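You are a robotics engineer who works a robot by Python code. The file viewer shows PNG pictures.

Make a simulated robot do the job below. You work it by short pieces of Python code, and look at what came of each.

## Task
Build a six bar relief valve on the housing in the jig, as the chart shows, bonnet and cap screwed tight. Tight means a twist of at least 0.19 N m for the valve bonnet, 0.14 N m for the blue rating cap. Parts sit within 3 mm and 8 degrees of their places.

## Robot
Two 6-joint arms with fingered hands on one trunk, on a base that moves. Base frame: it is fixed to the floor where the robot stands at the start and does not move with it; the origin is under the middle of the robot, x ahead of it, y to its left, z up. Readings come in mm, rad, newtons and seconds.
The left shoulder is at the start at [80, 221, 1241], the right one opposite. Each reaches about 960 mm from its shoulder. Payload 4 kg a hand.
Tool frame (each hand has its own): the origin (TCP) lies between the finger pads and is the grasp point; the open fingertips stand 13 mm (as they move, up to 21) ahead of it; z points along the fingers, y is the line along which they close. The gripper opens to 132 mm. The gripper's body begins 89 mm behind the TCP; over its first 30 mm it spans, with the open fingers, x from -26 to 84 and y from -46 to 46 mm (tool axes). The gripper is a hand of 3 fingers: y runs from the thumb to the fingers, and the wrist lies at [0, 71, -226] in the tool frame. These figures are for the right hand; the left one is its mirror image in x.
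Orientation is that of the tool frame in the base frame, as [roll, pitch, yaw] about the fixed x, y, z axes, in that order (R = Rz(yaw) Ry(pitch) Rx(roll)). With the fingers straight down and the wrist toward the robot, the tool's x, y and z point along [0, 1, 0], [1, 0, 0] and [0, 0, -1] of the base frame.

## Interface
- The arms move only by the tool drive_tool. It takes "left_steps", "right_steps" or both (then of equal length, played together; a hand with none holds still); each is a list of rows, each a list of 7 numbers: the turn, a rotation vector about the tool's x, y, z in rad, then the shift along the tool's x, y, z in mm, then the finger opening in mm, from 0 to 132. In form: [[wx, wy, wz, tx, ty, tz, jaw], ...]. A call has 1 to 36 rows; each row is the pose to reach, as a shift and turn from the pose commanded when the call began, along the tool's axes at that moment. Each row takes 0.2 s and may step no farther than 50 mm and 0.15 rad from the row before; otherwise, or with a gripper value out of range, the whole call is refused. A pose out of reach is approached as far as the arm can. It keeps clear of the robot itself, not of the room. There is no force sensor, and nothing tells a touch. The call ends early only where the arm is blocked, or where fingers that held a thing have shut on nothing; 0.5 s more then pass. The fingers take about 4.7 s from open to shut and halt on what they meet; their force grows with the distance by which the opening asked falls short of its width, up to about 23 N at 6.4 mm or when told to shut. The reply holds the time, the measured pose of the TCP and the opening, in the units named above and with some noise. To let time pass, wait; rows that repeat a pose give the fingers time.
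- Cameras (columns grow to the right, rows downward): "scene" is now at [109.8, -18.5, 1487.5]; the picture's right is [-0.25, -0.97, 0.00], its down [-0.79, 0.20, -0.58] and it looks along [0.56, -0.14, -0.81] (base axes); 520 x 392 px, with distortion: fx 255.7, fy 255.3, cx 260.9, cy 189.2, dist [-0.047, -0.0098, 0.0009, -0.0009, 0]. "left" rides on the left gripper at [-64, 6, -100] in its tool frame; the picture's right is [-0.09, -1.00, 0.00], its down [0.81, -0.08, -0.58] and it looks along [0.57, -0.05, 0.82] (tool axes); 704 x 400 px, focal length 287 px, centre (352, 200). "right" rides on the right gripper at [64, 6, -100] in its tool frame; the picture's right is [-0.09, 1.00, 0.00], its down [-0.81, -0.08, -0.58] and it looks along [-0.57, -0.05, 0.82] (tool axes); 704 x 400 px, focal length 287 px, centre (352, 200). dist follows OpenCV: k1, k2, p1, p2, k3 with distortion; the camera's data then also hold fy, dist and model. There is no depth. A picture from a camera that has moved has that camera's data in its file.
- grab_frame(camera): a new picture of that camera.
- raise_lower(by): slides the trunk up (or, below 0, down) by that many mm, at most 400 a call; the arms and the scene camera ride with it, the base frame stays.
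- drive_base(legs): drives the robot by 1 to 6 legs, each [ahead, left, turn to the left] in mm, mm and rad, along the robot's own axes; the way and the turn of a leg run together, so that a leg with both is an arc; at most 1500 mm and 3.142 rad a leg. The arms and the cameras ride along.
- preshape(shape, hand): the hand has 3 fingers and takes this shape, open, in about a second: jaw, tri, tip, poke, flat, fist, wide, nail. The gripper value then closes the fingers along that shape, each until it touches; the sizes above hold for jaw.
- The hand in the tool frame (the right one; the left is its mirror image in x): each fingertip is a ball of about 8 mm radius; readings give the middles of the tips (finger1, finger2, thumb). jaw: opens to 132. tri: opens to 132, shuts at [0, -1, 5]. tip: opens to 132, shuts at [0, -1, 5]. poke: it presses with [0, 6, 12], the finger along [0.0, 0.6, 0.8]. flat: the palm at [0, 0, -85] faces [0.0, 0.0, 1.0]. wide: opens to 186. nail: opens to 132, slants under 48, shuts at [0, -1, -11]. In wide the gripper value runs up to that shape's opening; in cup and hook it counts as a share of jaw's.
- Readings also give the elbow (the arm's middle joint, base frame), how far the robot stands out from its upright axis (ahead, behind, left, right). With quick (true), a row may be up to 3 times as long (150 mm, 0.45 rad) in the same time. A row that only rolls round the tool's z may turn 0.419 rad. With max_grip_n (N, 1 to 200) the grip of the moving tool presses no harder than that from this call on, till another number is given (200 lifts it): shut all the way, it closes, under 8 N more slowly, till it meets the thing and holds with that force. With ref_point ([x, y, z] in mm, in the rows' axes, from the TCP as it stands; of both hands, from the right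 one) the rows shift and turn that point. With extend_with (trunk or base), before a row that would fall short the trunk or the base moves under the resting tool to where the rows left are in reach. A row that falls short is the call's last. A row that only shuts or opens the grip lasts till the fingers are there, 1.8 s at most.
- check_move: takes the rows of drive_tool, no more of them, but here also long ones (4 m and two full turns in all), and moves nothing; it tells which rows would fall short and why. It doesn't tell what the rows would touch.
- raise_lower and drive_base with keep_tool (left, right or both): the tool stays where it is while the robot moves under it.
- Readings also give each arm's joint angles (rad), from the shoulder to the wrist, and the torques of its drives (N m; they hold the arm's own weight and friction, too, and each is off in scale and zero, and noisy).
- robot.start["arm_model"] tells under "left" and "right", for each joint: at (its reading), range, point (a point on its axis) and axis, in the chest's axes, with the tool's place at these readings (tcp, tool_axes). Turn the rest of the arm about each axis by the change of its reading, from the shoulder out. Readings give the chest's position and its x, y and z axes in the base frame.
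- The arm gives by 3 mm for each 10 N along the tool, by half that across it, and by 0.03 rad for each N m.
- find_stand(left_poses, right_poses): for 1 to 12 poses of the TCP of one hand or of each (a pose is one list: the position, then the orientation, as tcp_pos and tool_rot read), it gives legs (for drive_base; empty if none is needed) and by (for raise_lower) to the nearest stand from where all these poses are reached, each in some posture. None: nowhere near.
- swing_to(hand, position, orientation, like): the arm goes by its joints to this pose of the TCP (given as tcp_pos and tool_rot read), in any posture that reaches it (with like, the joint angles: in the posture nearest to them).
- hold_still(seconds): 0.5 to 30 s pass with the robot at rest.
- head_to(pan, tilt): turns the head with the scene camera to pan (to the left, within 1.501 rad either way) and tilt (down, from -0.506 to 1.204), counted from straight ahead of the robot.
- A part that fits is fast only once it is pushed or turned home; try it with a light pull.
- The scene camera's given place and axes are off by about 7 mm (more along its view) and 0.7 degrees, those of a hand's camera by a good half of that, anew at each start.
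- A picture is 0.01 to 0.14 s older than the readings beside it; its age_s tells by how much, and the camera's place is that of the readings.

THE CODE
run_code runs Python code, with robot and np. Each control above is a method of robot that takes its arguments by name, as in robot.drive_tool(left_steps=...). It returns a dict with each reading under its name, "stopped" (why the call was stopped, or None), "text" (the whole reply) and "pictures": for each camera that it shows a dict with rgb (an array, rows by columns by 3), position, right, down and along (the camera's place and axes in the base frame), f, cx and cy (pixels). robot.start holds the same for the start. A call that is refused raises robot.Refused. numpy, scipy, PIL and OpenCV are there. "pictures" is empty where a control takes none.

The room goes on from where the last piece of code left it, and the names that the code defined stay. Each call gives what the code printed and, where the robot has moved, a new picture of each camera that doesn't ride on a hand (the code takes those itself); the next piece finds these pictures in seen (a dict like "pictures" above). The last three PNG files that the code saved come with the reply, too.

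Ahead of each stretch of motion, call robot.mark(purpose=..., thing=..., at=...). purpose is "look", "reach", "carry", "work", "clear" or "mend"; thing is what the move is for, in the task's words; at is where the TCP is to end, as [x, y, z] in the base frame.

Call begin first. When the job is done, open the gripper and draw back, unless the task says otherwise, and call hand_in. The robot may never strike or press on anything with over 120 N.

Request:
begin()

```text
The code runs in /workdir/runs/start0.
time_s: 0.0
left_tcp_pos: [693.2, 444.5, 949.2]
left_tool_rot: [2.171, -0.292, 1.726]
left_gripper_width: 132.0
left_shape: jaw
left_fingertips: [[-12.2, 74.0, 4.9], [12.5, 73.9, 4.8], [-0.1, -75.8, 4.0]]
left_joint angles: [0.302, 0.504, 0.0, 1.787, -0.257, -1.957, -0.325]
left_joint torques: [0.31, 18.3, 0.4, 6.34, -0.03, 0.49, 0.04]
left_elbow: [284.1, 284.3, 928.6]
right_tcp_pos: [258.8, -220.6, 1288.7]
right_tool_rot: [-3.14, 0.0, 1.572]
right_gripper_width: 131.9
right_shape: jaw
right_fingertips: [[12.0, 74.1, 4.9], [-11.7, 73.4, 5.5], [-0.7, -75.1, 4.3]]
right_joint angles: [0.002, 1.353, 0.0, 2.285, 0.0, 1.95, 0.0]
right_joint torques: [1.64, 15.32, 0.28, -3.35, -0.26, -0.35, -0.07]
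right_elbow: [455.2, -220.8, 1198.6]
trunk travel left (down, up): [-493.0, 347.0]
robot x, y, heading: [-1.3, 1.0, -0.002]
stands out: [755.0, 290.0, 469.0, 292.0]
chest position: [4.4, 1.1, 1241.4]
chest axes: [[1.0, 0.0, -0.003], [0.0, 1.0, -0.0004], [0.003, 0.0004, 1.0]]
head pan, tilt: [-0.25, 0.946]
at 0 s; pictures: scene
```

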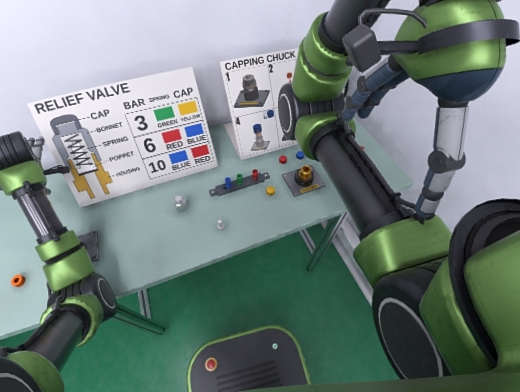

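```python
from PIL import Image
import cv2
def save(p,name,s=1,crop=None):
    im=Image.fromarray(p['rgb'])
    if crop: im=im.crop(crop)
    if s!=1: im=im.resize((int(im.width*s),int(im.height*s)),Image.BICUBIC)
    im.save(name)
print(robot.start.keys())
P0={}
for c in ['scene','left','right']:
    r=robot.grab_frame(camera=c)
    P0[c]=r['pictures'][c]
    print({k:v for k,v in P0[c].items() if k!='rgb'})
    save(P0[c],c+'.png',3 if c=='scene' else 2)
print(robot.start['arm_model'])
print(r['text'])
```

```text
dict_keys(['stopped', 'text', 'time_s', 'left_tcp_pos', 'left_tool_rot', 'left_gripper_width', 'left_shape', 'left_fingertips', 'left_joint angles', 'left_joint torques', 'left_elbow', 'right_tcp_pos', 'right_tool_rot', 'right_gripper_width', 'right_shape', 'right_fingertips', 'right_joint angles', 'right_joint torques', 'right_elbow', 'trunk travel left (down, up)', 'robot x, y, heading', 'stands out', 'chest position', 'chest axes', 'head pan, tilt', 'pictures', 'arm_model'])
{'position': array([ 109.8,  -18.5, 1487.5]), 'right': array([-0.2466, -0.9691,  0.0012]), 'down': array([-0.7878,  0.1997, -0.5827]), 'along': array([ 0.5644, -0.1446, -0.8127]), 'f': 255.7, 'cx': 260.9, 'cy': 189.2, 'fy': 255.3, 'dist': array([-0.047 , -0.0098,  0.0009, -0.0009,  0.    ]), 'model': 'radial', 'age_s': 0.03}
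{'position': array([627.8, 354.1, 988.1]), 'right': array([-0.5784,  0.0596, -0.8137]), 'down': array([-0.6195,  0.6169,  0.4855]), 'along': array([ 0.5308,  0.7848, -0.3199]), 'f': 286.7, 'cx': 352.0, 'cy': 200.0, 'age_s': 0.038}
{'position': array([ 264.5, -156.6, 1387. ]), 'right': array([ 0.9956, -0.0936, -0.0014]), 'down': array([-0.0757, -0.8136,  0.5764]), 'along': array([-0.0552, -0.5738, -0.8171]), 'f': 286.7, 'cx': 352.0, 'cy': 200.0, 'age_s': 0.031}
{'left': {'at': [0.30264, 0.5051, 0.0, 1.78739, -0.25604, -1.95704, -0.32481], 'range': [[-1.8675, 1.8675], [-1.15192, 2.16421], [0.0, 0.0], [0.03491, 2.56563], [-2.86234, 2.86234], [-2.00713, 2.00713], [-3.00197, 3.00197]], 'point': [[75.9, 220.3, 104.1], [76.2, 220.3, 0.5], [128.5, 236.6, -97.8], [282.1, 284.4, -308.7], [384.3, 316.4, -264.5], [550.5, 368.3, -110.3], [566.4, 390.5, -174.8]], 'axis': [[-0.003, -0.0004, 1.0], [0.2981, -0.9545, 0.0005], [0.0, 0.0, 0.0], [0.2981, -0.9545, 0.0005], [-0.7145, -0.2235, -0.663], [0.4487, -0.8734, -0.1891], [-0.2282, -0.3166, 0.9207]], 'slides': [False, False, False, False, False, False, False], 'tcp': [687.7, 444.0, -287.4], 'tool_axes': [[-0.1495, 0.9458, 0.2882], [0.5903, -0.1485, 0.7934], [0.7932, 0.2887, -0.5361]]}, 'right': {'at': [0.0014, 1.35246, 0.0, 2.28429, 0.00087, 1.95023, -0.0007], 'range': [[-1.8675, 1.8675], [-1.15192, 2.16421], [0.0, 0.0], [0.03491, 2.56563], [-2.86234, 2.86234], [-2.00713, 2.00713], [-3.00197, 3.00197]], 'point': [[75.9, -221.4, 103.9], [76.2, -221.4, 0.3], [186.1, -221.5, -23.7], [450.7, -221.8, -42.7], [431.7, -221.9, 71.5], [320.5, -221.8, 275.8], [275.8, -221.8, 222.0]], 'axis': [[0.003, 0.0004, -1.0], [-0.0013, -1.0, -0.0004], [0.0, 0.0, 0.0], [-0.0013, -1.0, -0.0004], [-0.4779, 0.0003, 0.8784], [-0.0006, -1.0, 0.0], [-0.6389, 0.0004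, -0.7693]], 'slides': [False, False, False, False, False, False, False], 'tcp': [251.0, -221.7, 49.9], 'tool_axes': [[0.0001, 1.0, 0.0004], [1.0, -0.0001, 0.0051], [0.0051, 0.0004, -1.0]]}}
taken
at 0 s; pictures: scene.png, left.png, right.png
```

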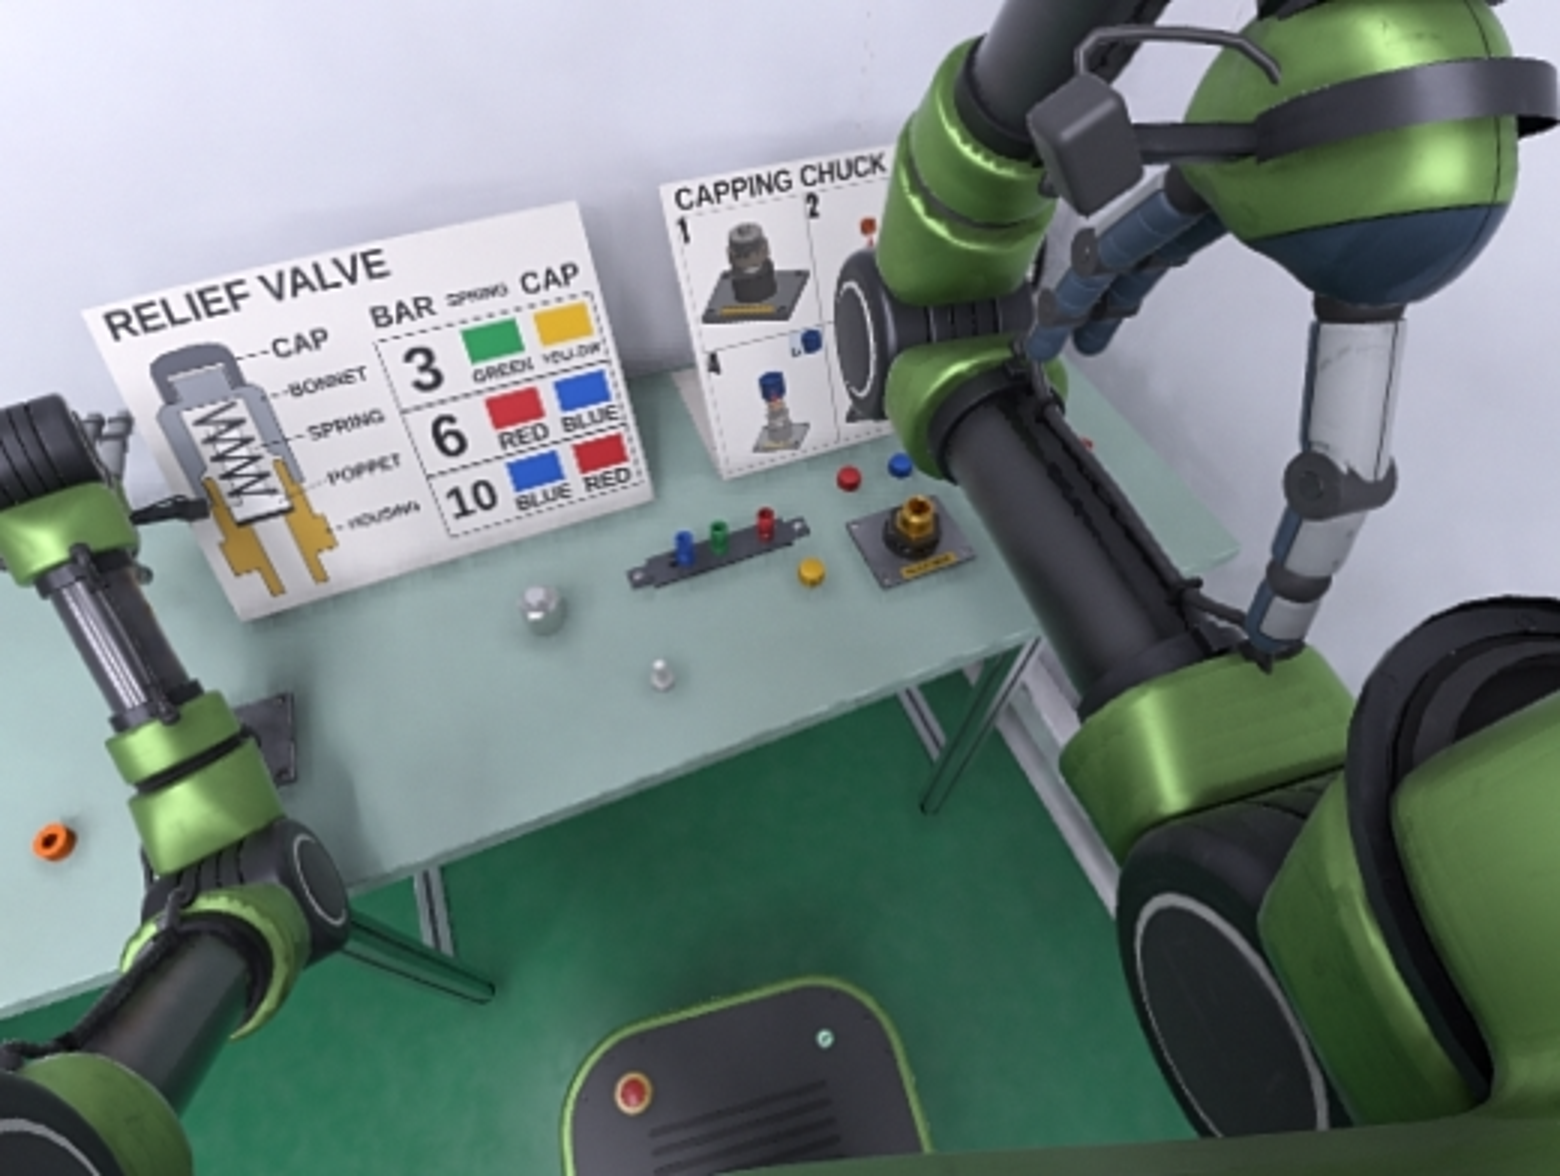

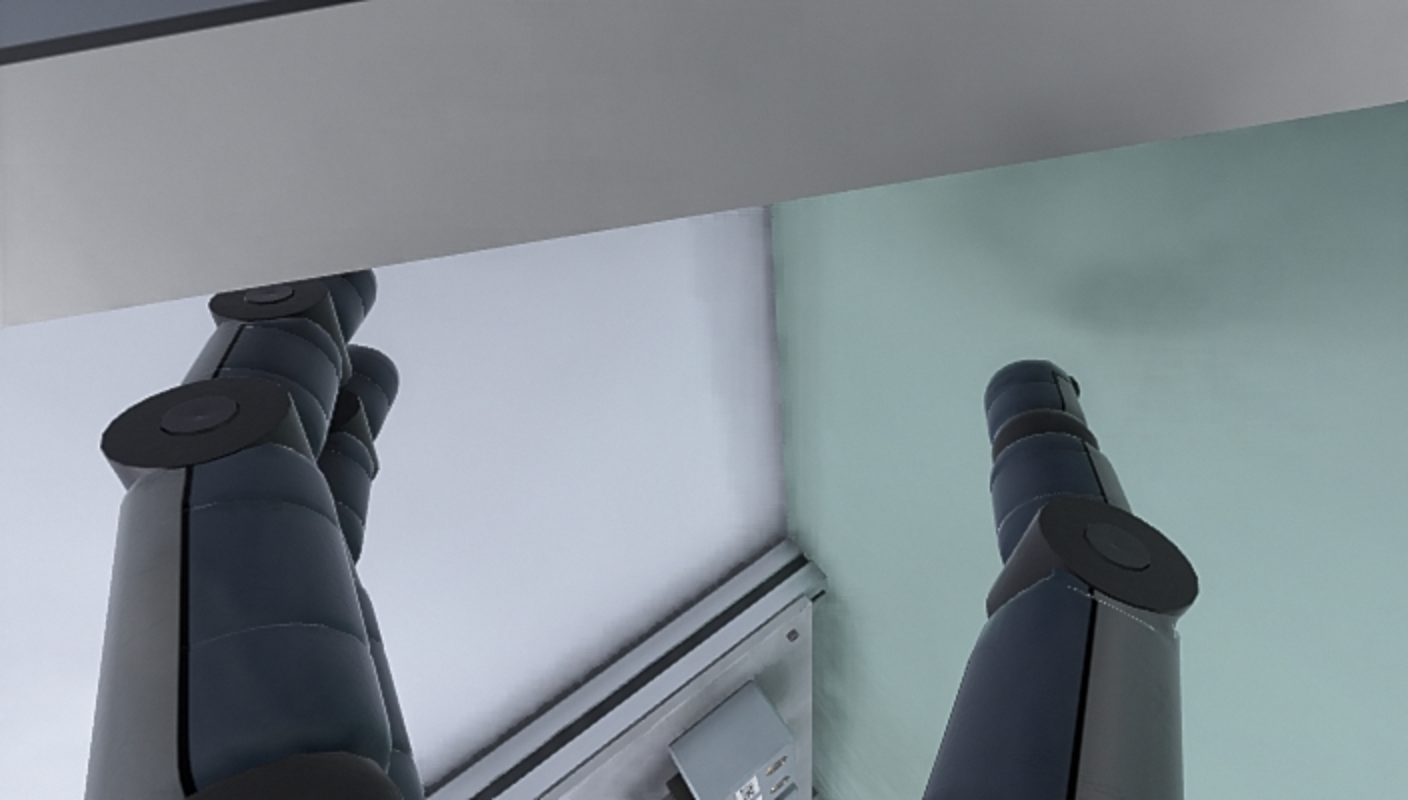

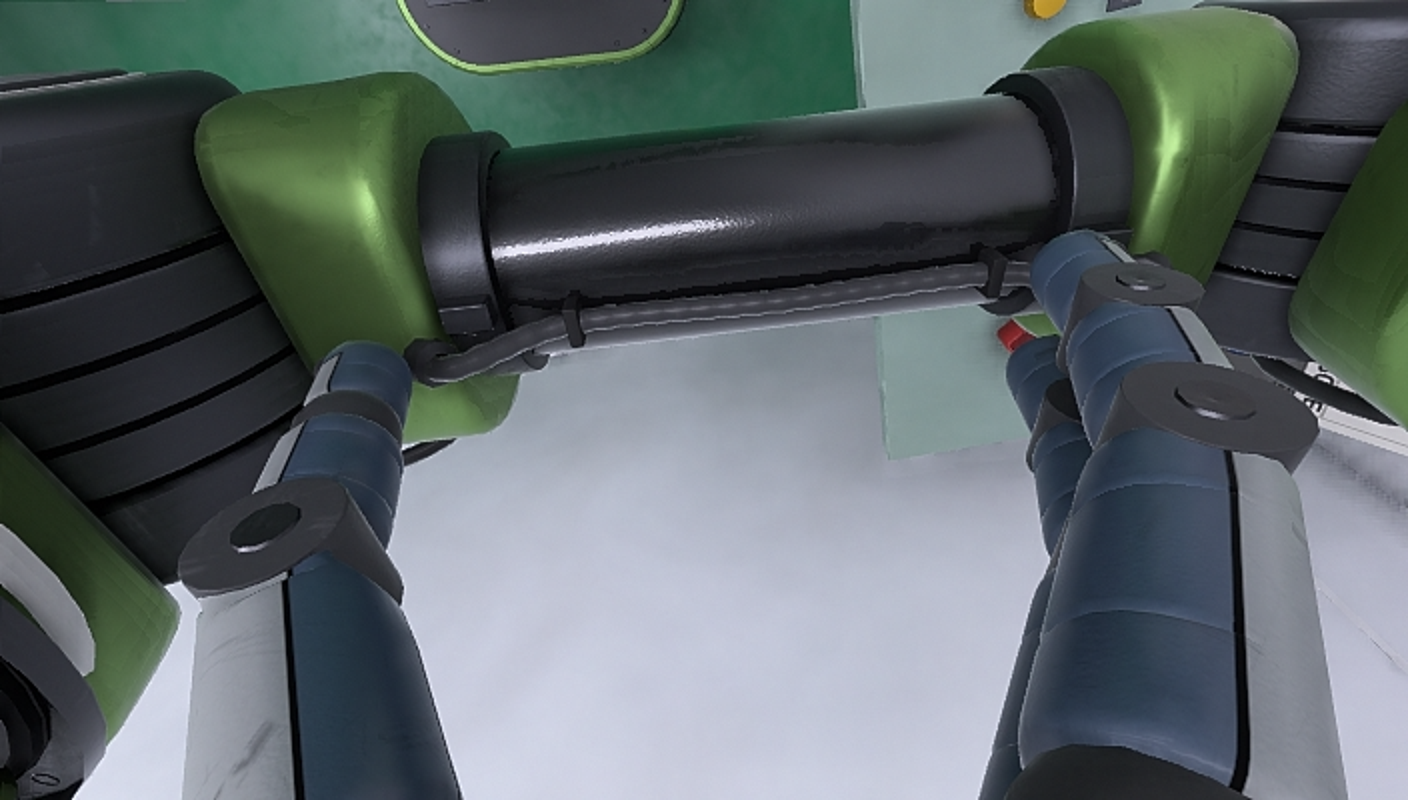

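```python
def avg(c,n=8):
    ims=[]
    for i in range(n):
        r=robot.grab_frame(camera=c); p=r['pictures'][c]; ims.append(p['rgb'].astype(float))
    q=dict(p); q['rgb']=np.clip(np.mean(ims,0)+.5,0,255).astype(np.uint8); q['r']=r
    return q
S0=avg('scene',12)
save(S0,'a.png',7,(20,60,230,215))
save(S0,'b.png',8,(160,130,350,245))
print(S0['r']['time_s'])
```

```text
Traceback (most recent call last):
  File "code2", line 10, in <module>
    print(S0['r']['time_s'])
          ~~~~~~~^^^^^^^^^^
KeyError: 'time_s'
at 0 s; pictures: a.png, b.png
```

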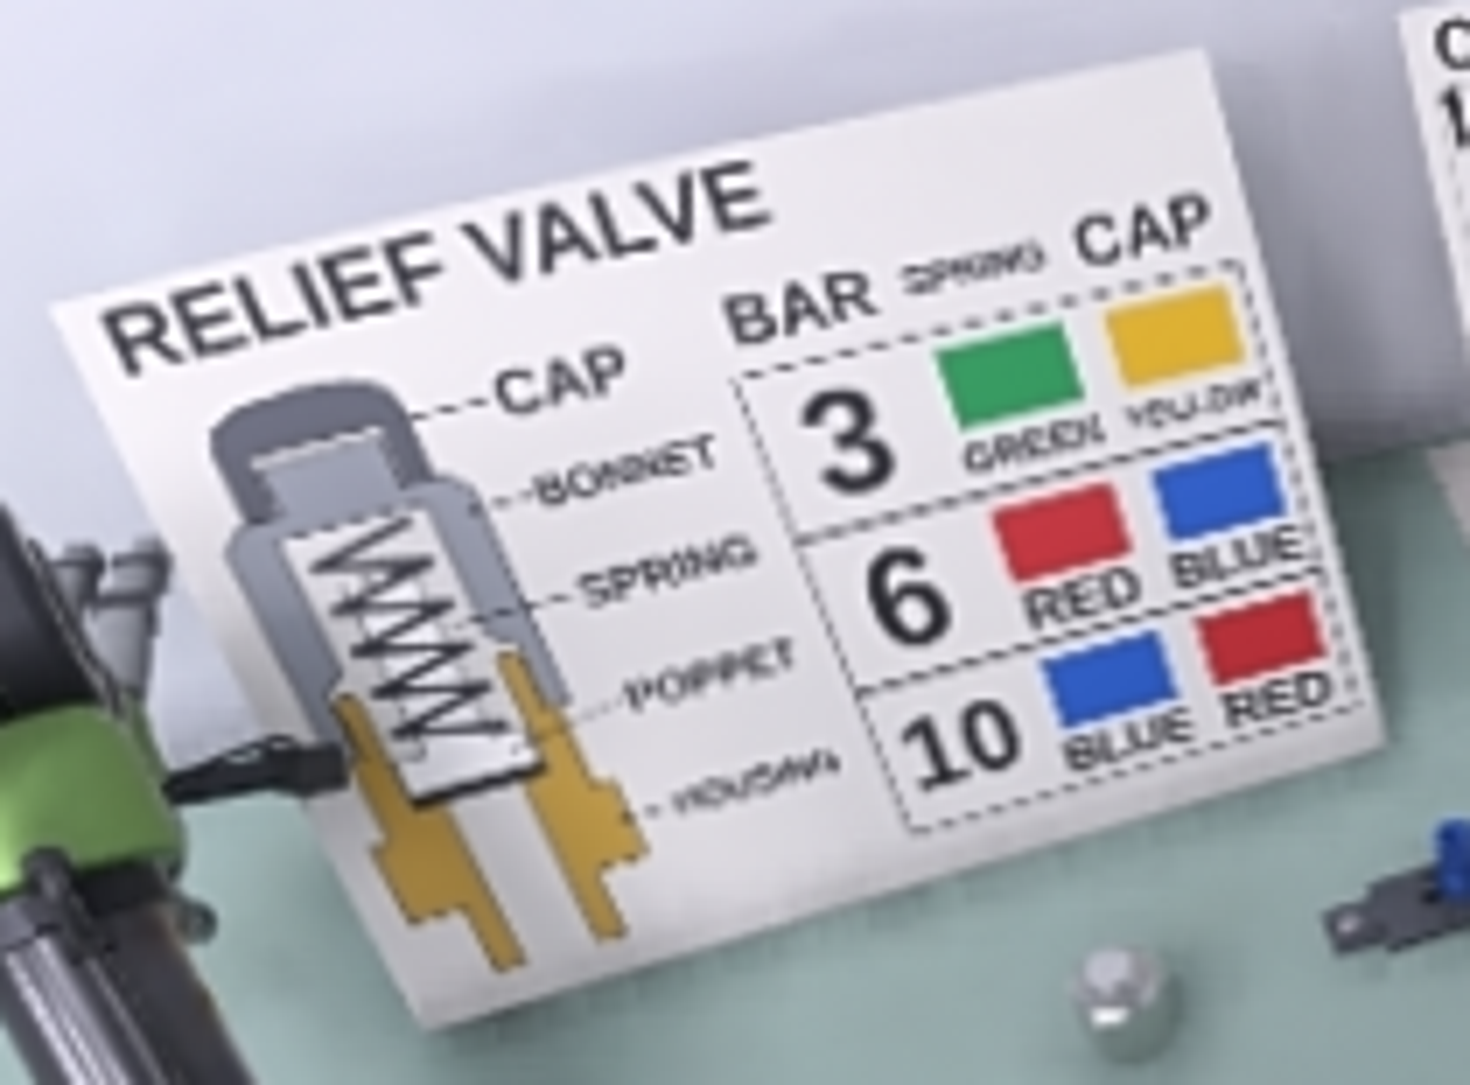

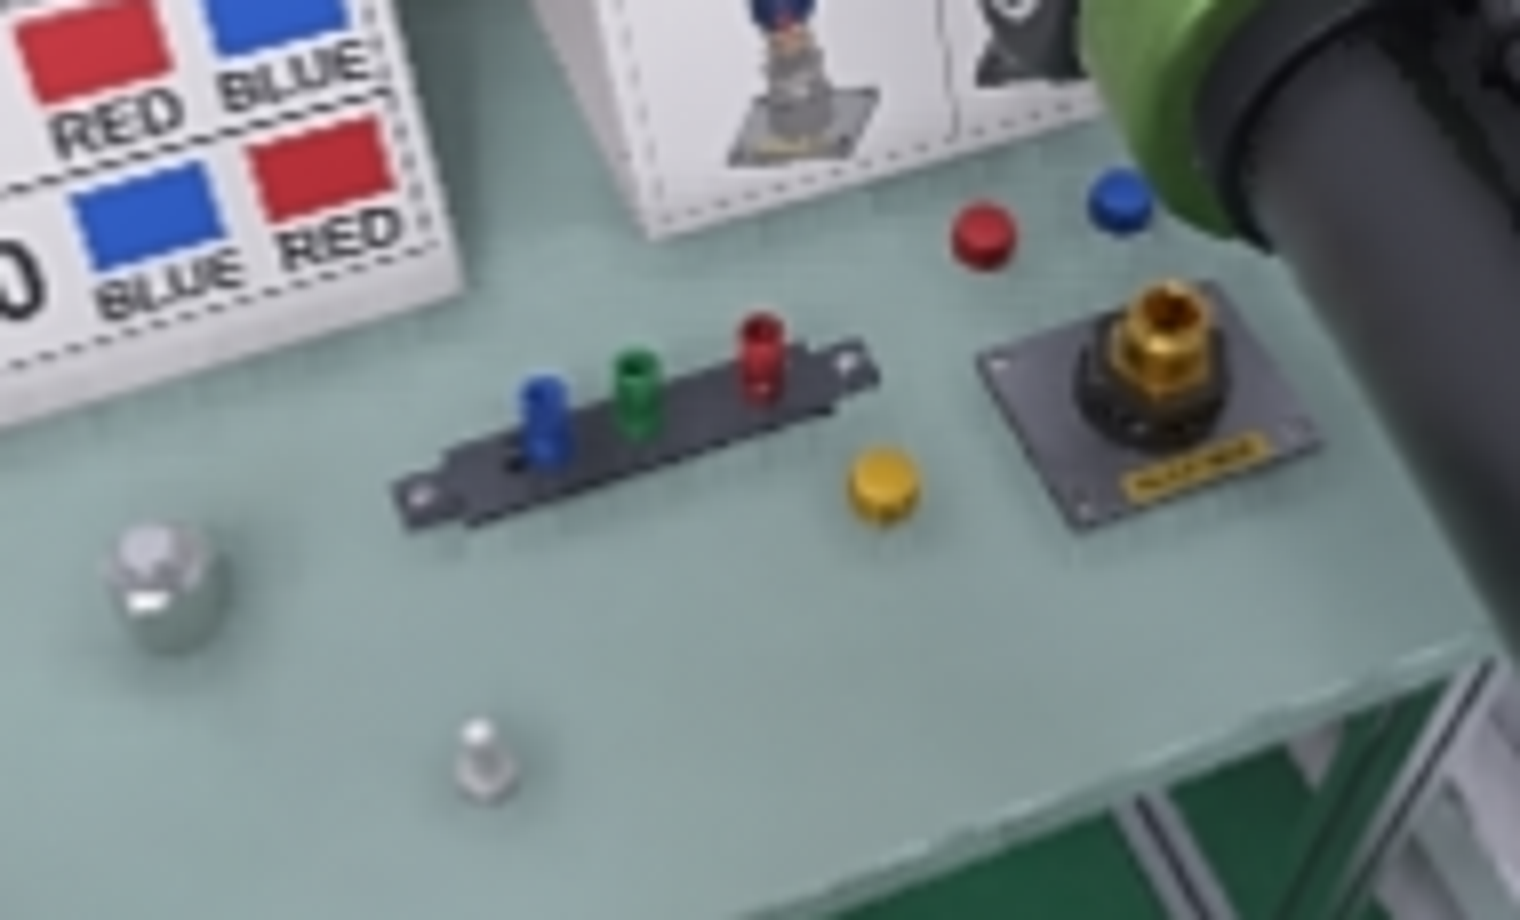

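```python
from scipy.spatial.transform import Rotation as Rot
np.set_printoptions(precision=3,suppress=True,linewidth=160)
def ray(p,u,v):
    if 'dist' in p:
        K=np.array([[p['f'],0,p['cx']],[0,p['fy'],p['cy']],[0,0,1]])
        x,y=cv2.undistortPoints(np.array([[[u,v]]],float),K,np.array(p['dist']))[0,0]
    else:
        x=(u-p['cx'])/p['f']; y=(v-p['cy'])/p['f']
    d=x*np.array(p['right'])+y*np.array(p['down'])+np.array(p['along'])
    return np.array(p['position'],float),d/np.linalg.norm(d)
def onz(p,u,v,z):
    o,d=ray(p,u,v); return o+d*(z-o[2])/d[2]
def tri(obs):
    A=np.zeros((3,3));b=np.zeros(3)
    for p,u,v in obs:
        o,d=ray(p,u,v);M=np.eye(3)-np.outer(d,d);A+=M;b+=M@o
    X=np.linalg.solve(A,b)
    return X,[np.linalg.norm(np.cross(X-ray(p,u,v)[0],ray(p,u,v)[1])) for p,u,v in obs]
def proj(p,X):
    X=np.atleast_2d(X)-np.array(p['position'])
    x=X@np.array(p['right']);y=X@np.array(p['down']);z=X@np.array(p['along'])
    x=x/z;y=y/z
    if 'dist' in p:
        k1,k2,p1,p2,k3=p['dist'];r2=x*x+y*y;k=1+k1*r2+k2*r2*r2
        x,y=x*k+2*p1*x*y+p2*(r2+2*x*x),y*k+p1*(r2+2*y*y)+2*p2*x*y
        return np.c_[p['cx']+p['f']*x,p['cy']+p['fy']*y]
    return np.c_[p['cx']+p['f']*x,p['cy']+p['f']*y]
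print(tri([(S0,160+884/8-.5,130+485/8-.5),(P0['right'],521.5,0)]))
print(tri([(S0,1238/3,550/3),(P0['right'],445,229)]))
pts={'poppet':(487,770),'bonnet':(172,605),'springred':(762,390),'blue':(1120,208),'yellow':(884,492),'plate':(1150,405),'pc1':(977,355),'pc2':(1078,530),'pc3':(1325,445),'pc4':(1215,283),'chartR':(465,292),'chart2L':(652,238)}
for z in [800,830,860]:
    print(z)
    for k,(u,v) in pts.items(): print(' ',k,onz(S0,160+u/8-.5,130+v/8-.5,z))
print(S0['r'].keys())
```

```text
(array([ 545.162, -173.594,  827.301]), [np.float64(15.600871817993108), np.float64(15.600871817993188)])
(array([ 422.85 , -561.833,  918.619]), [np.float64(13.566598660499553), np.float64(13.566598660499581)])
800
  poppet [486.058  10.512 800.   ]
  bonnet [589.283 120.622 800.   ]
  springred [ 637.058 -131.834  800.   ]
  blue [ 700.03  -315.526  800.   ]
  yellow [ 572.812 -168.065  800.   ]
  plate [ 588.737 -289.879  800.   ]
  pc1 [ 632.968 -226.46   800.   ]
  pc2 [ 535.161 -239.51   800.   ]
  pc3 [ 550.616 -354.222  800.   ]
  pc4 [ 646.603 -341.531  800.   ]
  chartR [723.179 -17.178 800.   ]
  chart2L [ 734.289 -104.004  800.   ]
830
  poppet [469.64    9.246 830.   ]
  bonnet [568.36  114.552 830.   ]
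  springred [ 614.05  -126.889  830.   ]
  blue [ 674.275 -302.564  830.   ]
  yellow [ 552.608 -161.538  830.   ]
  plate [ 567.838 -278.037  830.   ]
  pc1 [ 610.139 -217.385  830.   ]
  pc2 [ 516.6   -229.866  830.   ]
  pc3 [ 531.38  -339.573  830.   ]
  pc4 [ 623.179 -327.435  830.   ]
  chartR [696.414 -17.236 830.   ]
  chart2L [ 707.038 -100.273  830.   ]
860
  poppet [453.221   7.98  860.   ]
  bonnet [547.438 108.481 860.   ]
  springred [ 591.043 -121.943  860.   ]
  blue [ 648.519 -289.603  860.   ]
  yellow [ 532.404 -155.012  860.   ]
  plate [ 546.939 -266.195  860.   ]
  pc1 [ 587.31  -208.311  860.   ]
  pc2 [ 498.039 -220.222  860.   ]
  pc3 [ 512.144 -324.923  860.   ]
  pc4 [ 599.754 -313.339  860.   ]
  chartR [669.648 -17.294 860.   ]
  chart2L [679.788 -96.542 860.   ]
dict_keys(['stopped', 'text', 'taken', 'pictures'])
at 0 s; pictures: none, as the robot has not moved
```

```python
from scipy.optimize import least_squares
AM=robot.start['arm_model']['right']
CH=np.array(robot.start['chest position']);CA=np.array(robot.start['chest axes']).T
def fk(q,m=AM,pts=False):
    R=np.eye(3);t=np.zeros(3);PP=[]
    for i in range(7):
        a=np.array(m['axis'][i]);p=np.array(m['point'][i])
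        PP.append(CH+CA@(R@p+t))
        if np.linalg.norm(a)<.5: continue
        Ri=Rot.from_rotvec(a/np.linalg.norm(a)*(q[i]-m['at'][i])).as_matrix()
        t=R@(p-Ri@p)+t;R=R@Ri
    X=CH+CA@(R@np.array(m['tcp'])+t);RR=CA@R@np.array(m['tool_axes']).T
    return (X,RR,np.array(PP)) if pts else (X,RR)
idx=[0,1,3,4,5,6]
lo=np.array(AM['range'])[idx,0];hi=np.array(AM['range'])[idx,1]
def ik(X,R,q0):
    def f(x):
        q=np.zeros(7);q[idx]=x;a,b=fk(q)
        return np.r_[(a-X)/200,Rot.from_matrix(b@R.T).as_rotvec()]
    s=least_squares(f,np.clip(np.array(q0)[idx],lo+1e-3,hi-1e-3),bounds=(lo,hi),xtol=1e-6,ftol=1e-8)
    q=np.zeros(7);q[idx]=s.x
    return q,np.linalg.norm(s.fun)
R0=np.array([[0,1,0],[1,0,0],[0,0,-1.]]).T
def RD(deg): return Rot.from_euler('z',deg,degrees=True).as_matrix()@R0
print(fk(robot.start['right_joint angles']))
for name,X in [('housing',[560,-275,900]),('poppet',[465,9,860]),('bonnet',[560,112,865]),('cap',[665,-298,850])]:
    print(name)
    qa,e=ik(np.array(X),RD(0),[0,.5,0,1.5,0,-1.5,0])
    rows=[]
    for sg in (1,-1):
        q=qa
        for d in range(0,271,30):
            q,e=ik(np.array(X),RD(sg*d),q); rows.append((sg*d,q,e))
    for d,q,e in sorted(rows,key=lambda a:a[0]): print(d,q,round(e,3))
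```

```text
(array([ 255.405, -220.601, 1290.605]), array([[ 0.002,  1.   ,  0.003],
       [ 1.   , -0.002, -0.   ],
       [-0.   ,  0.003, -1.   ]]))
housing
-270 [-0.069  0.506  0.     1.999 -1.025 -2.007  3.002] 1.24
-240 [-0.017  0.469  0.     2.017 -0.642 -1.975  3.002] 0.892
-210 [ 0.079  0.347  0.     2.076 -0.191 -1.755  3.002] 0.493
-180 [ 0.138  0.319  0.     2.084  0.102 -1.708  3.002] 0.053
-150 [ 0.212  0.353  0.     2.031  0.459 -1.803  2.649] 0.0
-120 [ 0.255  0.419  0.     1.923  0.748 -1.995  2.28 ] 0.0
-90 [ 0.272  0.381  0.     1.886  0.898 -2.007  1.913] 0.272
-60 [ 0.242  0.301  0.     1.915  0.859 -2.007  1.483] 0.589
-30 [ 0.159  0.152  0.     2.018  0.479 -2.007  0.767] 0.851
0 [ 0.105  0.091  0.     2.053 -0.137 -2.007 -0.22 ] 0.921
0 [ 0.105  0.091  0.     2.053 -0.137 -2.007 -0.22 ] 0.921
30 [ 0.029  0.222  0.     1.97  -0.695 -2.007 -1.128] 0.753
60 [-0.034  0.343  0.     1.893 -0.905 -2.007 -1.688] 0.451
90 [-0.043  0.403  0.     1.894 -0.853 -2.007 -2.073] 0.141
120 [-0.014  0.388  0.     1.975 -0.635 -1.902 -2.436] 0.0
150 [ 0.046  0.335  0.     2.062 -0.305 -1.748 -2.82 ] 0.0
180 [ 0.109  0.316  0.     2.089  0.012 -1.704 -3.002] 0.245
210 [ 0.191  0.395  0.     2.051  0.371 -1.837 -3.002] 0.675
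240 [ 0.271  0.492  0.     2.007  0.817 -2.007 -3.002] 1.044
270 [ 0.311  0.519  0.     1.991  1.187 -2.007 -3.002] 1.387
poppet
-270 [-0.738  0.454  0.     2.028 -1.476 -2.007  3.002] 1.698
-240 [-0.71   0.416  0.     2.05  -1.065 -2.007  3.002] 1.37
-210 [-0.661  0.386  0.     2.066 -0.691 -2.007  3.002] 1.022
-180 [-0.524  0.201  0.     2.148 -0.139 -1.681  3.002] 0.615
-150 [-0.505  0.164  0.     2.157  0.071 -1.617  3.002] 0.155
-120 [-0.449  0.197  0.     2.12   0.374 -1.701  2.711] 0.0
-90 [-0.391  0.261  0.     2.028  0.678 -1.896  2.317] 0.0
-60 [-0.377  0.268  0.     1.961  0.842 -2.007  1.943] 0.16
-30 [-0.411  0.192  0.     1.979  0.812 -2.007  1.521] 0.47
0 [-0.489  0.064  0.     2.053  0.521 -2.007  0.899] 0.737
0 [-0.489  0.064  0.     2.053  0.521 -2.007  0.899] 0.737
30 [-0.537 -0.02   0.     2.096  0.015 -2.007  0.025] 0.85
60 [-0.582  0.057  0.     2.057 -0.497 -2.007 -0.857] 0.749
90 [-0.661  0.186  0.     1.981 -0.804 -2.007 -1.494] 0.487
120 [-0.698  0.265  0.     1.96  -0.846 -2.007 -1.922] 0.177
150 [-0.686  0.265  0.     2.022 -0.691 -1.909 -2.297] 0.0
180 [-0.631  0.199  0.     2.116 -0.393 -1.709 -2.688] 0.0
210 [-0.57   0.166  0.     2.156 -0.079 -1.619 -3.002] 0.129
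240 [-0.557  0.194  0.     2.151  0.119 -1.67  -3.002] 0.591
270 [-0.419  0.383  0.     2.067  0.668 -2.003 -3.002] 1.003
bonnet
-270 [-0.698  1.314  0.     0.035  2.591  1.981  2.206] 0.24
-240 [-0.266  1.089  0.     0.035  0.94  -0.717  3.002] 1.641
-210 [-0.362  1.245  0.     0.035  0.497 -0.992  3.002] 1.267
-180 [-0.467  1.302  0.     0.035  0.281 -1.087  3.002] 0.895
-150 [-0.56   1.324  0.     0.035  0.136 -1.13   3.002] 0.64
-120 [-0.539  1.322  0.     0.035  0.387 -1.214  2.534] 0.587
-90 [-0.491  1.312  0.     0.035  0.651 -1.439  1.959] 0.497
-60 [-0.482  1.308  0.     0.035  0.707 -1.691  1.503] 0.38
-30 [-0.503  1.312  0.     0.035  0.609 -1.919  1.076] 0.269
0 [-0.552  1.309  0.     0.035  0.381 -2.007  0.639] 0.223
0 [-0.552  1.309  0.     0.035  0.381 -2.007  0.639] 0.223
30 [-0.6    1.299  0.     0.035  0.056 -2.007  0.095] 0.282
60 [-0.642  1.305  0.     0.035 -0.287 -2.007 -0.484] 0.244
90 [-0.698  1.314  0.     0.035 -0.551 -1.981 -0.935] 0.24
120 [-0.726  1.309  0.     0.035 -0.691 -1.767 -1.369] 0.343
150 [-0.728  1.31   0.     0.035 -0.688 -1.519 -1.807] 0.461
180 [-0.693  1.319  0.     0.035 -0.496 -1.276 -2.335] 0.564
210 [-0.624  1.327  0.     0.035 -0.096 -1.137 -3.002] 0.615
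240 [-0.715  1.312  0.     0.035 -0.231 -1.104 -3.002] 0.794
270 [-0.815  1.269  0.     0.035 -0.416 -1.031 -3.002] 1.145
cap
-270 [ 0.439  1.139  0.     0.035  0.755 -0.797  3.002] 1.462
-240 [ 0.334  1.249  0.     0.035  0.418 -0.986  3.002] 1.082
-210 [ 0.234  1.292  0.     0.035  0.226 -1.061  3.002] 0.738
-180 [ 0.154  1.306  0.     0.035  0.128 -1.096  2.947] 0.582
-150 [ 0.224  1.297  0.     0.035  0.532 -1.255  2.26 ] 0.525
-120 [ 0.255  1.29   0.     0.035  0.698 -1.505  1.742] 0.419
-90 [ 0.25   1.29   0.     0.035  0.68  -1.753  1.308] 0.301
-60 [ 0.22   1.297  0.     0.035  0.524 -1.96   0.875] 0.2
-30 [ 0.167  1.291  0.     0.035  0.253 -2.007  0.413] 0.187
0 [ 0.121  1.287  0.     0.035 -0.088 -2.007 -0.145] 0.212
0 [ 0.121  1.287  0.     0.035 -0.088 -2.007 -0.145] 0.212
30 [ 0.069  1.296  0.     0.035 -0.402 -2.007 -0.654] 0.169
60 [ 0.027  1.293  0.     0.035 -0.619 -1.862 -1.098] 0.247
90 [ 0.008  1.289  0.     0.035 -0.709 -1.631 -1.523] 0.36
120 [ 0.021  1.292  0.     0.035 -0.642 -1.376 -1.986] 0.476
150 [ 0.072  1.302  0.     0.035 -0.356 -1.154 -2.584] 0.562
180 [ 0.077  1.302  0.     0.035 -0.152 -1.081 -3.002] 0.623
210 [-0.019  1.275  0.     0.035 -0.313 -1.031 -3.002] 0.901
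240 [-0.124  1.207  0.     0.035 -0.558 -0.915 -3.002] 1.275
270 [-0.183  1.015  0.     0.035 -1.107 -0.517 -3.002] 1.633
at 0 s; pictures: none, as the robot has not moved
```

```python
def allik(X,R,dz=0):
    sols=[]
    X=np.array(X,float)-[0,0,dz]
    for q5,q6,q7 in [(0,-1.5,0),(.5,-1.5,2),(-.5,-1.5,-2),(2.4,1.5,1),(-2.4,1.5,-1),(2.4,1.5,-1.5),(-2.4,1.5,1.5)]:
        q,e=ik(X,R,[-np.arctan2(X[1]+221,X[0]-80),.4,0,1.5,q5,q6,q7])
        if e<2e-3 and not any(np.abs(q-s).max()<.05 for s in sols): sols.append(q)
    return sols
for dz in [150,250,340]:
    print('dz',dz)
    for d in range(-180,180,30):
        print(d,*allik([560,-275,900],RD(d),dz))
```

```text
dz 150
-180
-150 [ 0.212  0.162  0.     1.808  0.451 -1.429  2.467] [ 0.212  0.162  0.     1.808 -2.691  1.429 -0.675]
-120 [ 0.255  0.241  0.     1.701  0.674 -1.691  2.011] [ 0.255  0.241  0.     1.702 -2.467  1.691 -1.131]
-90 [ 0.256  0.337  0.     1.565  0.747 -1.985  1.599] [ 0.256  0.337  0.     1.566 -2.394  1.986 -1.543]
-60
-30
0
30
60
90 [-0.033  0.295  0.     1.626 -0.734 -1.858 -1.777] [-0.033  0.295  0.     1.626  2.408  1.858  1.364]
120 [-0.014  0.204  0.     1.753 -0.596 -1.569 -2.199] [-0.015  0.203  0.     1.753  2.546  1.569  0.942]
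150 [ 0.046  0.139  0.     1.838 -0.308 -1.347 -2.694] [0.046 0.139 0.    1.838 2.834 1.347 0.448]
dz 250
-180 [ 0.133  0.081  0.     1.613  0.101 -1.003  2.985]
-150 [ 0.212  0.123  0.     1.562  0.486 -1.175  2.334] [ 0.212  0.123  0.     1.563 -2.655  1.175 -0.807]
-120 [ 0.255  0.209  0.     1.452  0.673 -1.47   1.835] [ 0.255  0.209  0.     1.452 -2.469  1.47  -1.306]
-90 [ 0.256  0.314  0.     1.305  0.688 -1.772  1.405] [ 0.256  0.314  0.     1.306 -2.454  1.772 -1.737]
-60
-30
0
30
60 [-0.012  0.373  0.     1.219 -0.629 -1.923 -1.157] [-0.013  0.373  0.     1.219  2.512  1.923  1.985]
90 [-0.033  0.268  0.     1.371 -0.7   -1.645 -1.589] [-0.033  0.268  0.     1.372  2.442  1.645  1.552]
120 [-0.014  0.168  0.     1.506 -0.615 -1.336 -2.037] [-0.015  0.168  0.     1.506  2.526  1.336  1.104]
150 [ 0.046  0.098  0.     1.593 -0.342 -1.076 -2.597] [0.046 0.098 0.    1.593 2.799 1.076 0.545]
dz 340
-180 [ 0.133  0.112  0.     1.312  0.128 -0.734  2.945]
-150 [ 0.212  0.157  0.     1.255  0.565 -0.937  2.177] [ 0.212  0.157  0.     1.255 -2.577  0.938 -0.965]
-120 [ 0.255  0.252  0.     1.127  0.711 -1.252  1.652] [ 0.255  0.252  0.     1.127 -2.43   1.252 -1.49 ]
-90 [ 0.256  0.377  0.     0.943  0.672 -1.539  1.216] [ 0.256  0.377  0.     0.944 -2.47   1.539 -1.925]
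-60 [ 0.222  0.512  0.     0.726  0.499 -1.733  0.781] [ 0.222  0.512  0.     0.726 -2.642  1.733 -2.361]
-30 [ 0.165  0.632  0.     0.512  0.234 -1.804  0.335]
0 [ 0.099  0.674  0.     0.434 -0.065 -1.803 -0.091]
30 [ 0.036  0.584  0.     0.6   -0.357 -1.788 -0.528] [0.036 0.584 0.    0.6   2.785 1.788 2.614]
60 [-0.012  0.454  0.     0.822 -0.588 -1.663 -0.972] [-0.013  0.454  0.     0.823  2.553  1.663  2.169]
90 [-0.033  0.321  0.     1.028 -0.707 -1.423 -1.402] [-0.033  0.321  0.     1.028  2.435  1.423  1.739]
120 [-0.014  0.206  0.     1.19  -0.676 -1.114 -1.86 ] [-0.015  0.206  0.     1.19   2.466  1.114  1.281]
150 [ 0.046  0.13   0.     1.289 -0.415 -0.823 -2.474] [0.046 0.13  0.    1.289 2.727 0.823 0.668]
at 0 s; pictures: none, as the robot has not moved
```

```python
L=P0['left']
o,d1=ray(L,0,163);_,d2=ray(L,703,50.5);n=np.cross(d1,d2)
for uv in [(20+425/7-.5,60+1030/7-.5),(20+50/7-.5,60+303/7-.5)]:
    o2,d=ray(S0,*uv);t=n@(o-o2)/(n@d);print('chart corner',o2+t*d)
for z in [800,820,840,860]:
    print(z,'back edge L',onz(L,386,104,z),onz(L,393,265,z),'scene',onz(S0,211,126,z),'front',onz(S0,120,294,z),onz(S0,340,211,z),'panel',onz(L,406,398,z))
```

```text
chart corner [755.6   518.254 686.125]
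chart corner [ 963.919  552.037 1014.679]
800 back edge L [845.361 544.259 800.   ] [805.197 892.224 800.   ] scene [942.302 -22.959 800.   ] front [351.855 297.208 800.   ] [ 444.753 -360.523  800.   ] panel [ 619.642 2021.452  800.   ]
820 back edge L [822.228 524.04  820.   ] [786.335 835.007 820.   ] scene [918.084 -22.83  820.   ] front [344.814 288.024 820.   ] [ 435.009 -350.573  820.   ] panel [ 620.51  1844.169  820.   ]
840 back edge L [799.096 503.821 840.   ] [767.473 777.79  840.   ] scene [893.865 -22.7   840.   ] front [337.772 278.839 840.   ] [ 425.265 -340.623  840.   ] panel [ 621.377 1666.885  840.   ]
860 back edge L [775.963 483.602 860.   ] [748.611 720.573 860.   ] scene [869.647 -22.57  860.   ] front [330.73  269.655 860.   ] [ 415.521 -330.673  860.   ] panel [ 622.244 1489.602  860.   ]
at 0 s; pictures: none, as the robot has not moved
```

```python
robot.mark(purpose="reach",thing="poppet",at=[259,-221,1629])
r=robot.raise_lower(by=340)
print(r['text'])
S1=avg('scene',12)
print({k:v for k,v in S1.items() if k not in('rgb','r')})
save(S1,'b.png',9,(170,180,340,290))
R1=avg('right',2);save(R1,'right.png',2)
```

```text
time_s: 4.8
left_tcp_pos: [694.3, 445.2, 1289.1]
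left_tool_rot: [2.172, -0.292, 1.727]
left_gripper_width: 132.0
left_shape: jaw
left_fingertips: [[-12.2, 74.0, 4.9], [12.5, 73.9, 4.8], [-0.1, -75.8, 4.0]]
left_joint angles: [0.304, 0.504, 0.0, 1.789, -0.257, -1.958, -0.326]
left_joint torques: [-0.01, 18.55, 0.64, 6.42, -0.08, 0.42, 0.02]
left_elbow: [283.7, 284.9, 1270.3]
right_tcp_pos: [260.7, -220.9, 1628.7]
right_tool_rot: [-3.14, 0.0, 1.572]
right_gripper_width: 131.9
right_shape: jaw
right_fingertips: [[12.0, 74.1, 4.9], [-11.7, 73.4, 5.5], [-0.7, -75.1, 4.3]]
right_joint angles: [0.0, 1.351, 0.0, 2.286, 0.0, 1.95, 0.0]
right_joint torques: [1.21, 16.33, -0.22, -3.75, -0.26, -0.5, 0.05]
right_elbow: [453.7, -222.1, 1537.2]
trunk travel left (down, up): [-833.0, 7.0]
robot x, y, heading: [-1.3, 1.0, -0.002]
stands out: [756.0, 290.0, 469.0, 292.0]
chest position: [5.6, 0.5, 1580.8]
chest axes: [[1.0, 0.0, -0.0032], [0.0, 1.0, -0.0004], [0.0032, 0.0004, 1.0]]
head pan, tilt: [-0.25, 0.946]
{'position': array([ 111.1,  -18.4, 1827.3]), 'right': array([-0.247, -0.969,  0.001]), 'down': array([-0.788,  0.2  , -0.583]), 'along': array([ 0.564, -0.145, -0.813]), 'f': 255.7, 'cx': 260.9, 'cy': 189.2, 'fy': 255.3, 'dist': array([-0.047, -0.01 ,  0.001, -0.001,  0.   ]), 'model': 'radial', 'age_s': 0.048}
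at 5 s; pictures: scene, b.png, right.png
```

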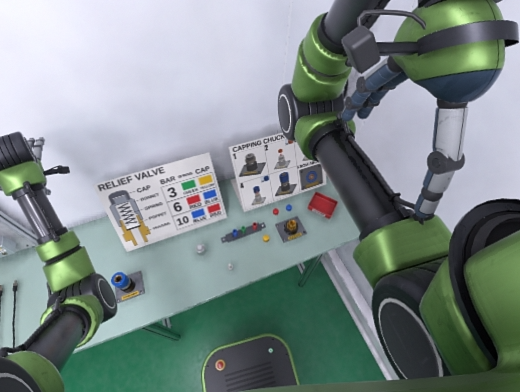

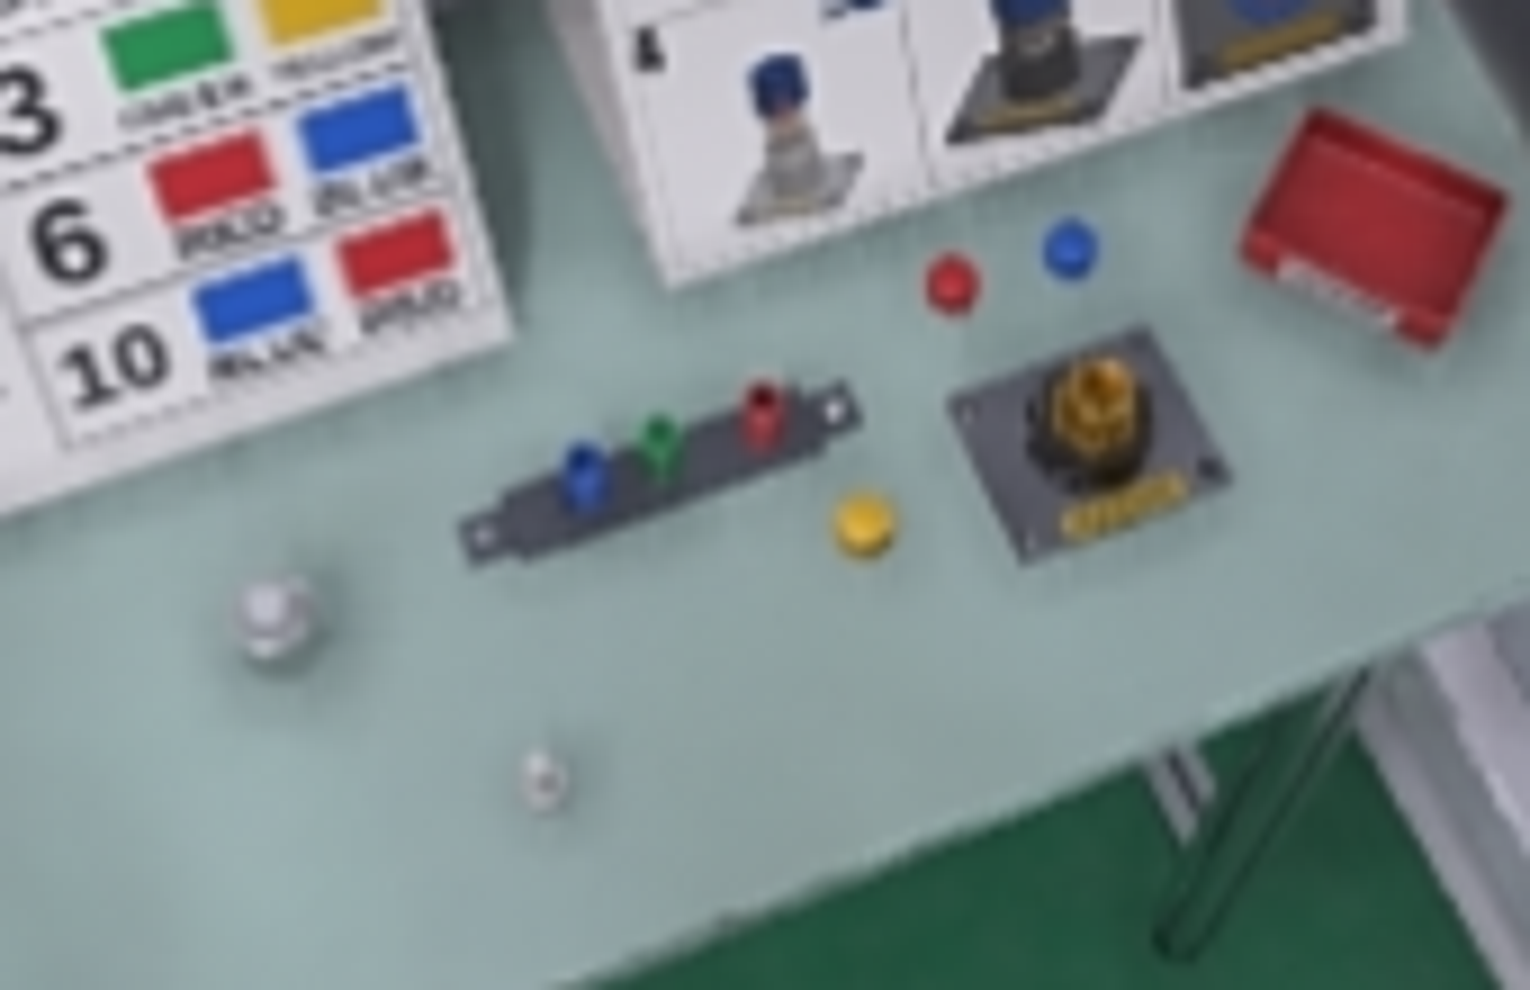

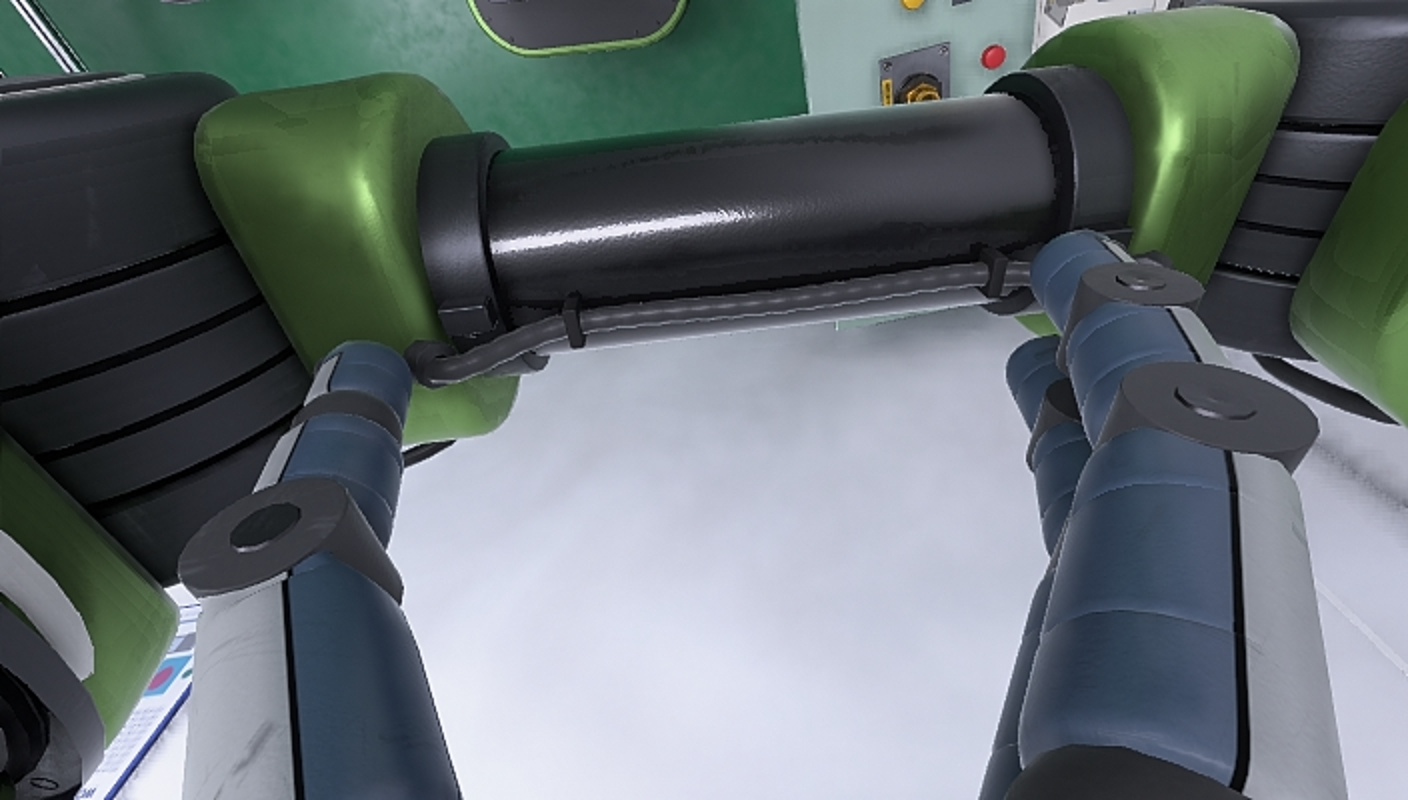

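```python
CH=np.array(r['chest position']);CA=np.array(r['chest axes']).T
pa={'poppet':((487,770),(545,783)),'bonnettop':((148,548),(263,605)),'springtop':((762,328),(764,397)),'blue':((1120,201),(1070,248)),'yellow':((884,485),(865,524)),'pc1':((977,355),(947,402)),'pc2':((1078,530),(1024,566)),'pc3':((1325,445),(1234,482)),'chartR':((465,292),(513,338)),'chart2L':((652,238),(671,291)),'scrL':((420,497),(484,536)),'scrR':((850,362),(836,410)),'htop':((1170,310),(1100,385))}
for k,(a,b) in pa.items():
    print(k,*tri([(S0,160+a[0]/8-.5,130+a[1]/8-.5),(S1,170+b[0]/9-.5,180+b[1]/9-.5)]))
print(tri([(P0['right'],445,229),(R1,418,165)]))
print(tri([(R1,496,28),(S0,160+984/8-.5,130+235/8-.5)]))
print('chart tops',tri([(S0,191.5,66.5),(S1,210,152)]),tri([(S0,219.5,61),(S1,229,147)]))
```

```text
poppet [466.361  12.042 835.798] [np.float64(3.042048756116578), np.float64(3.042048756116571)]
bonnettop [560.128 115.4   878.598] [np.float64(4.061515849806899), np.float64(4.061515849806814)]
springtop [ 598.63  -120.158  889.444] [np.float64(4.041248684416968), np.float64(4.041248684416914)]
blue [ 659.5   -289.923  854.023] [np.float64(4.137389929616218), np.float64(4.137389929616393)]
yellow [ 542.387 -153.75   852.025] [np.float64(4.133318634114411), np.float64(4.133318634114435)]
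pc1 [ 591.607 -206.231  856.228] [np.float64(3.5221413788787777), np.float64(3.5221413788788745)]
pc2 [ 501.093 -216.994  858.549] [np.float64(4.2756910328294575), np.float64(4.275691032829411)]
pc3 [ 517.572 -323.874  855.658] [np.float64(4.125404154311225), np.float64(4.125404154311155)]
chartR [685.934 -13.512 841.92 ] [np.float64(3.748988712637256), np.float64(3.7489887126372574)]
chart2L [684.228 -93.147 855.899] [np.float64(3.9678979433863044), np.float64(3.9678979433862938)]
scrL [585.104  18.219 843.458] [np.float64(3.003509957796167), np.float64(3.003509957796177)]
scrR [ 600.162 -155.242  856.745] [np.float64(4.506464859891704), np.float64(4.506464859891631)]
htop [ 556.35  -266.118  907.784] [np.float64(4.35556471591978), np.float64(4.355564715919691)]
(array([ 448.631, -643.37 ,  848.73 ]), [np.float64(0.2841035055012823), np.float64(0.2841035055013933)])
(array([ 637.042, -240.038,  864.053]), [np.float64(13.53888257909489), np.float64(13.538882579094816)])
chart tops (array([ 820.847,   -0.215, 1118.344]), [np.float64(0.91534448526787), np.float64(0.9153444852678718)]) (array([ 826.629,  -77.464, 1120.495]), [np.float64(3.2772647077026957), np.float64(3.277264707702704)])
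at 5 s; pictures: none, as the robot has not moved
```

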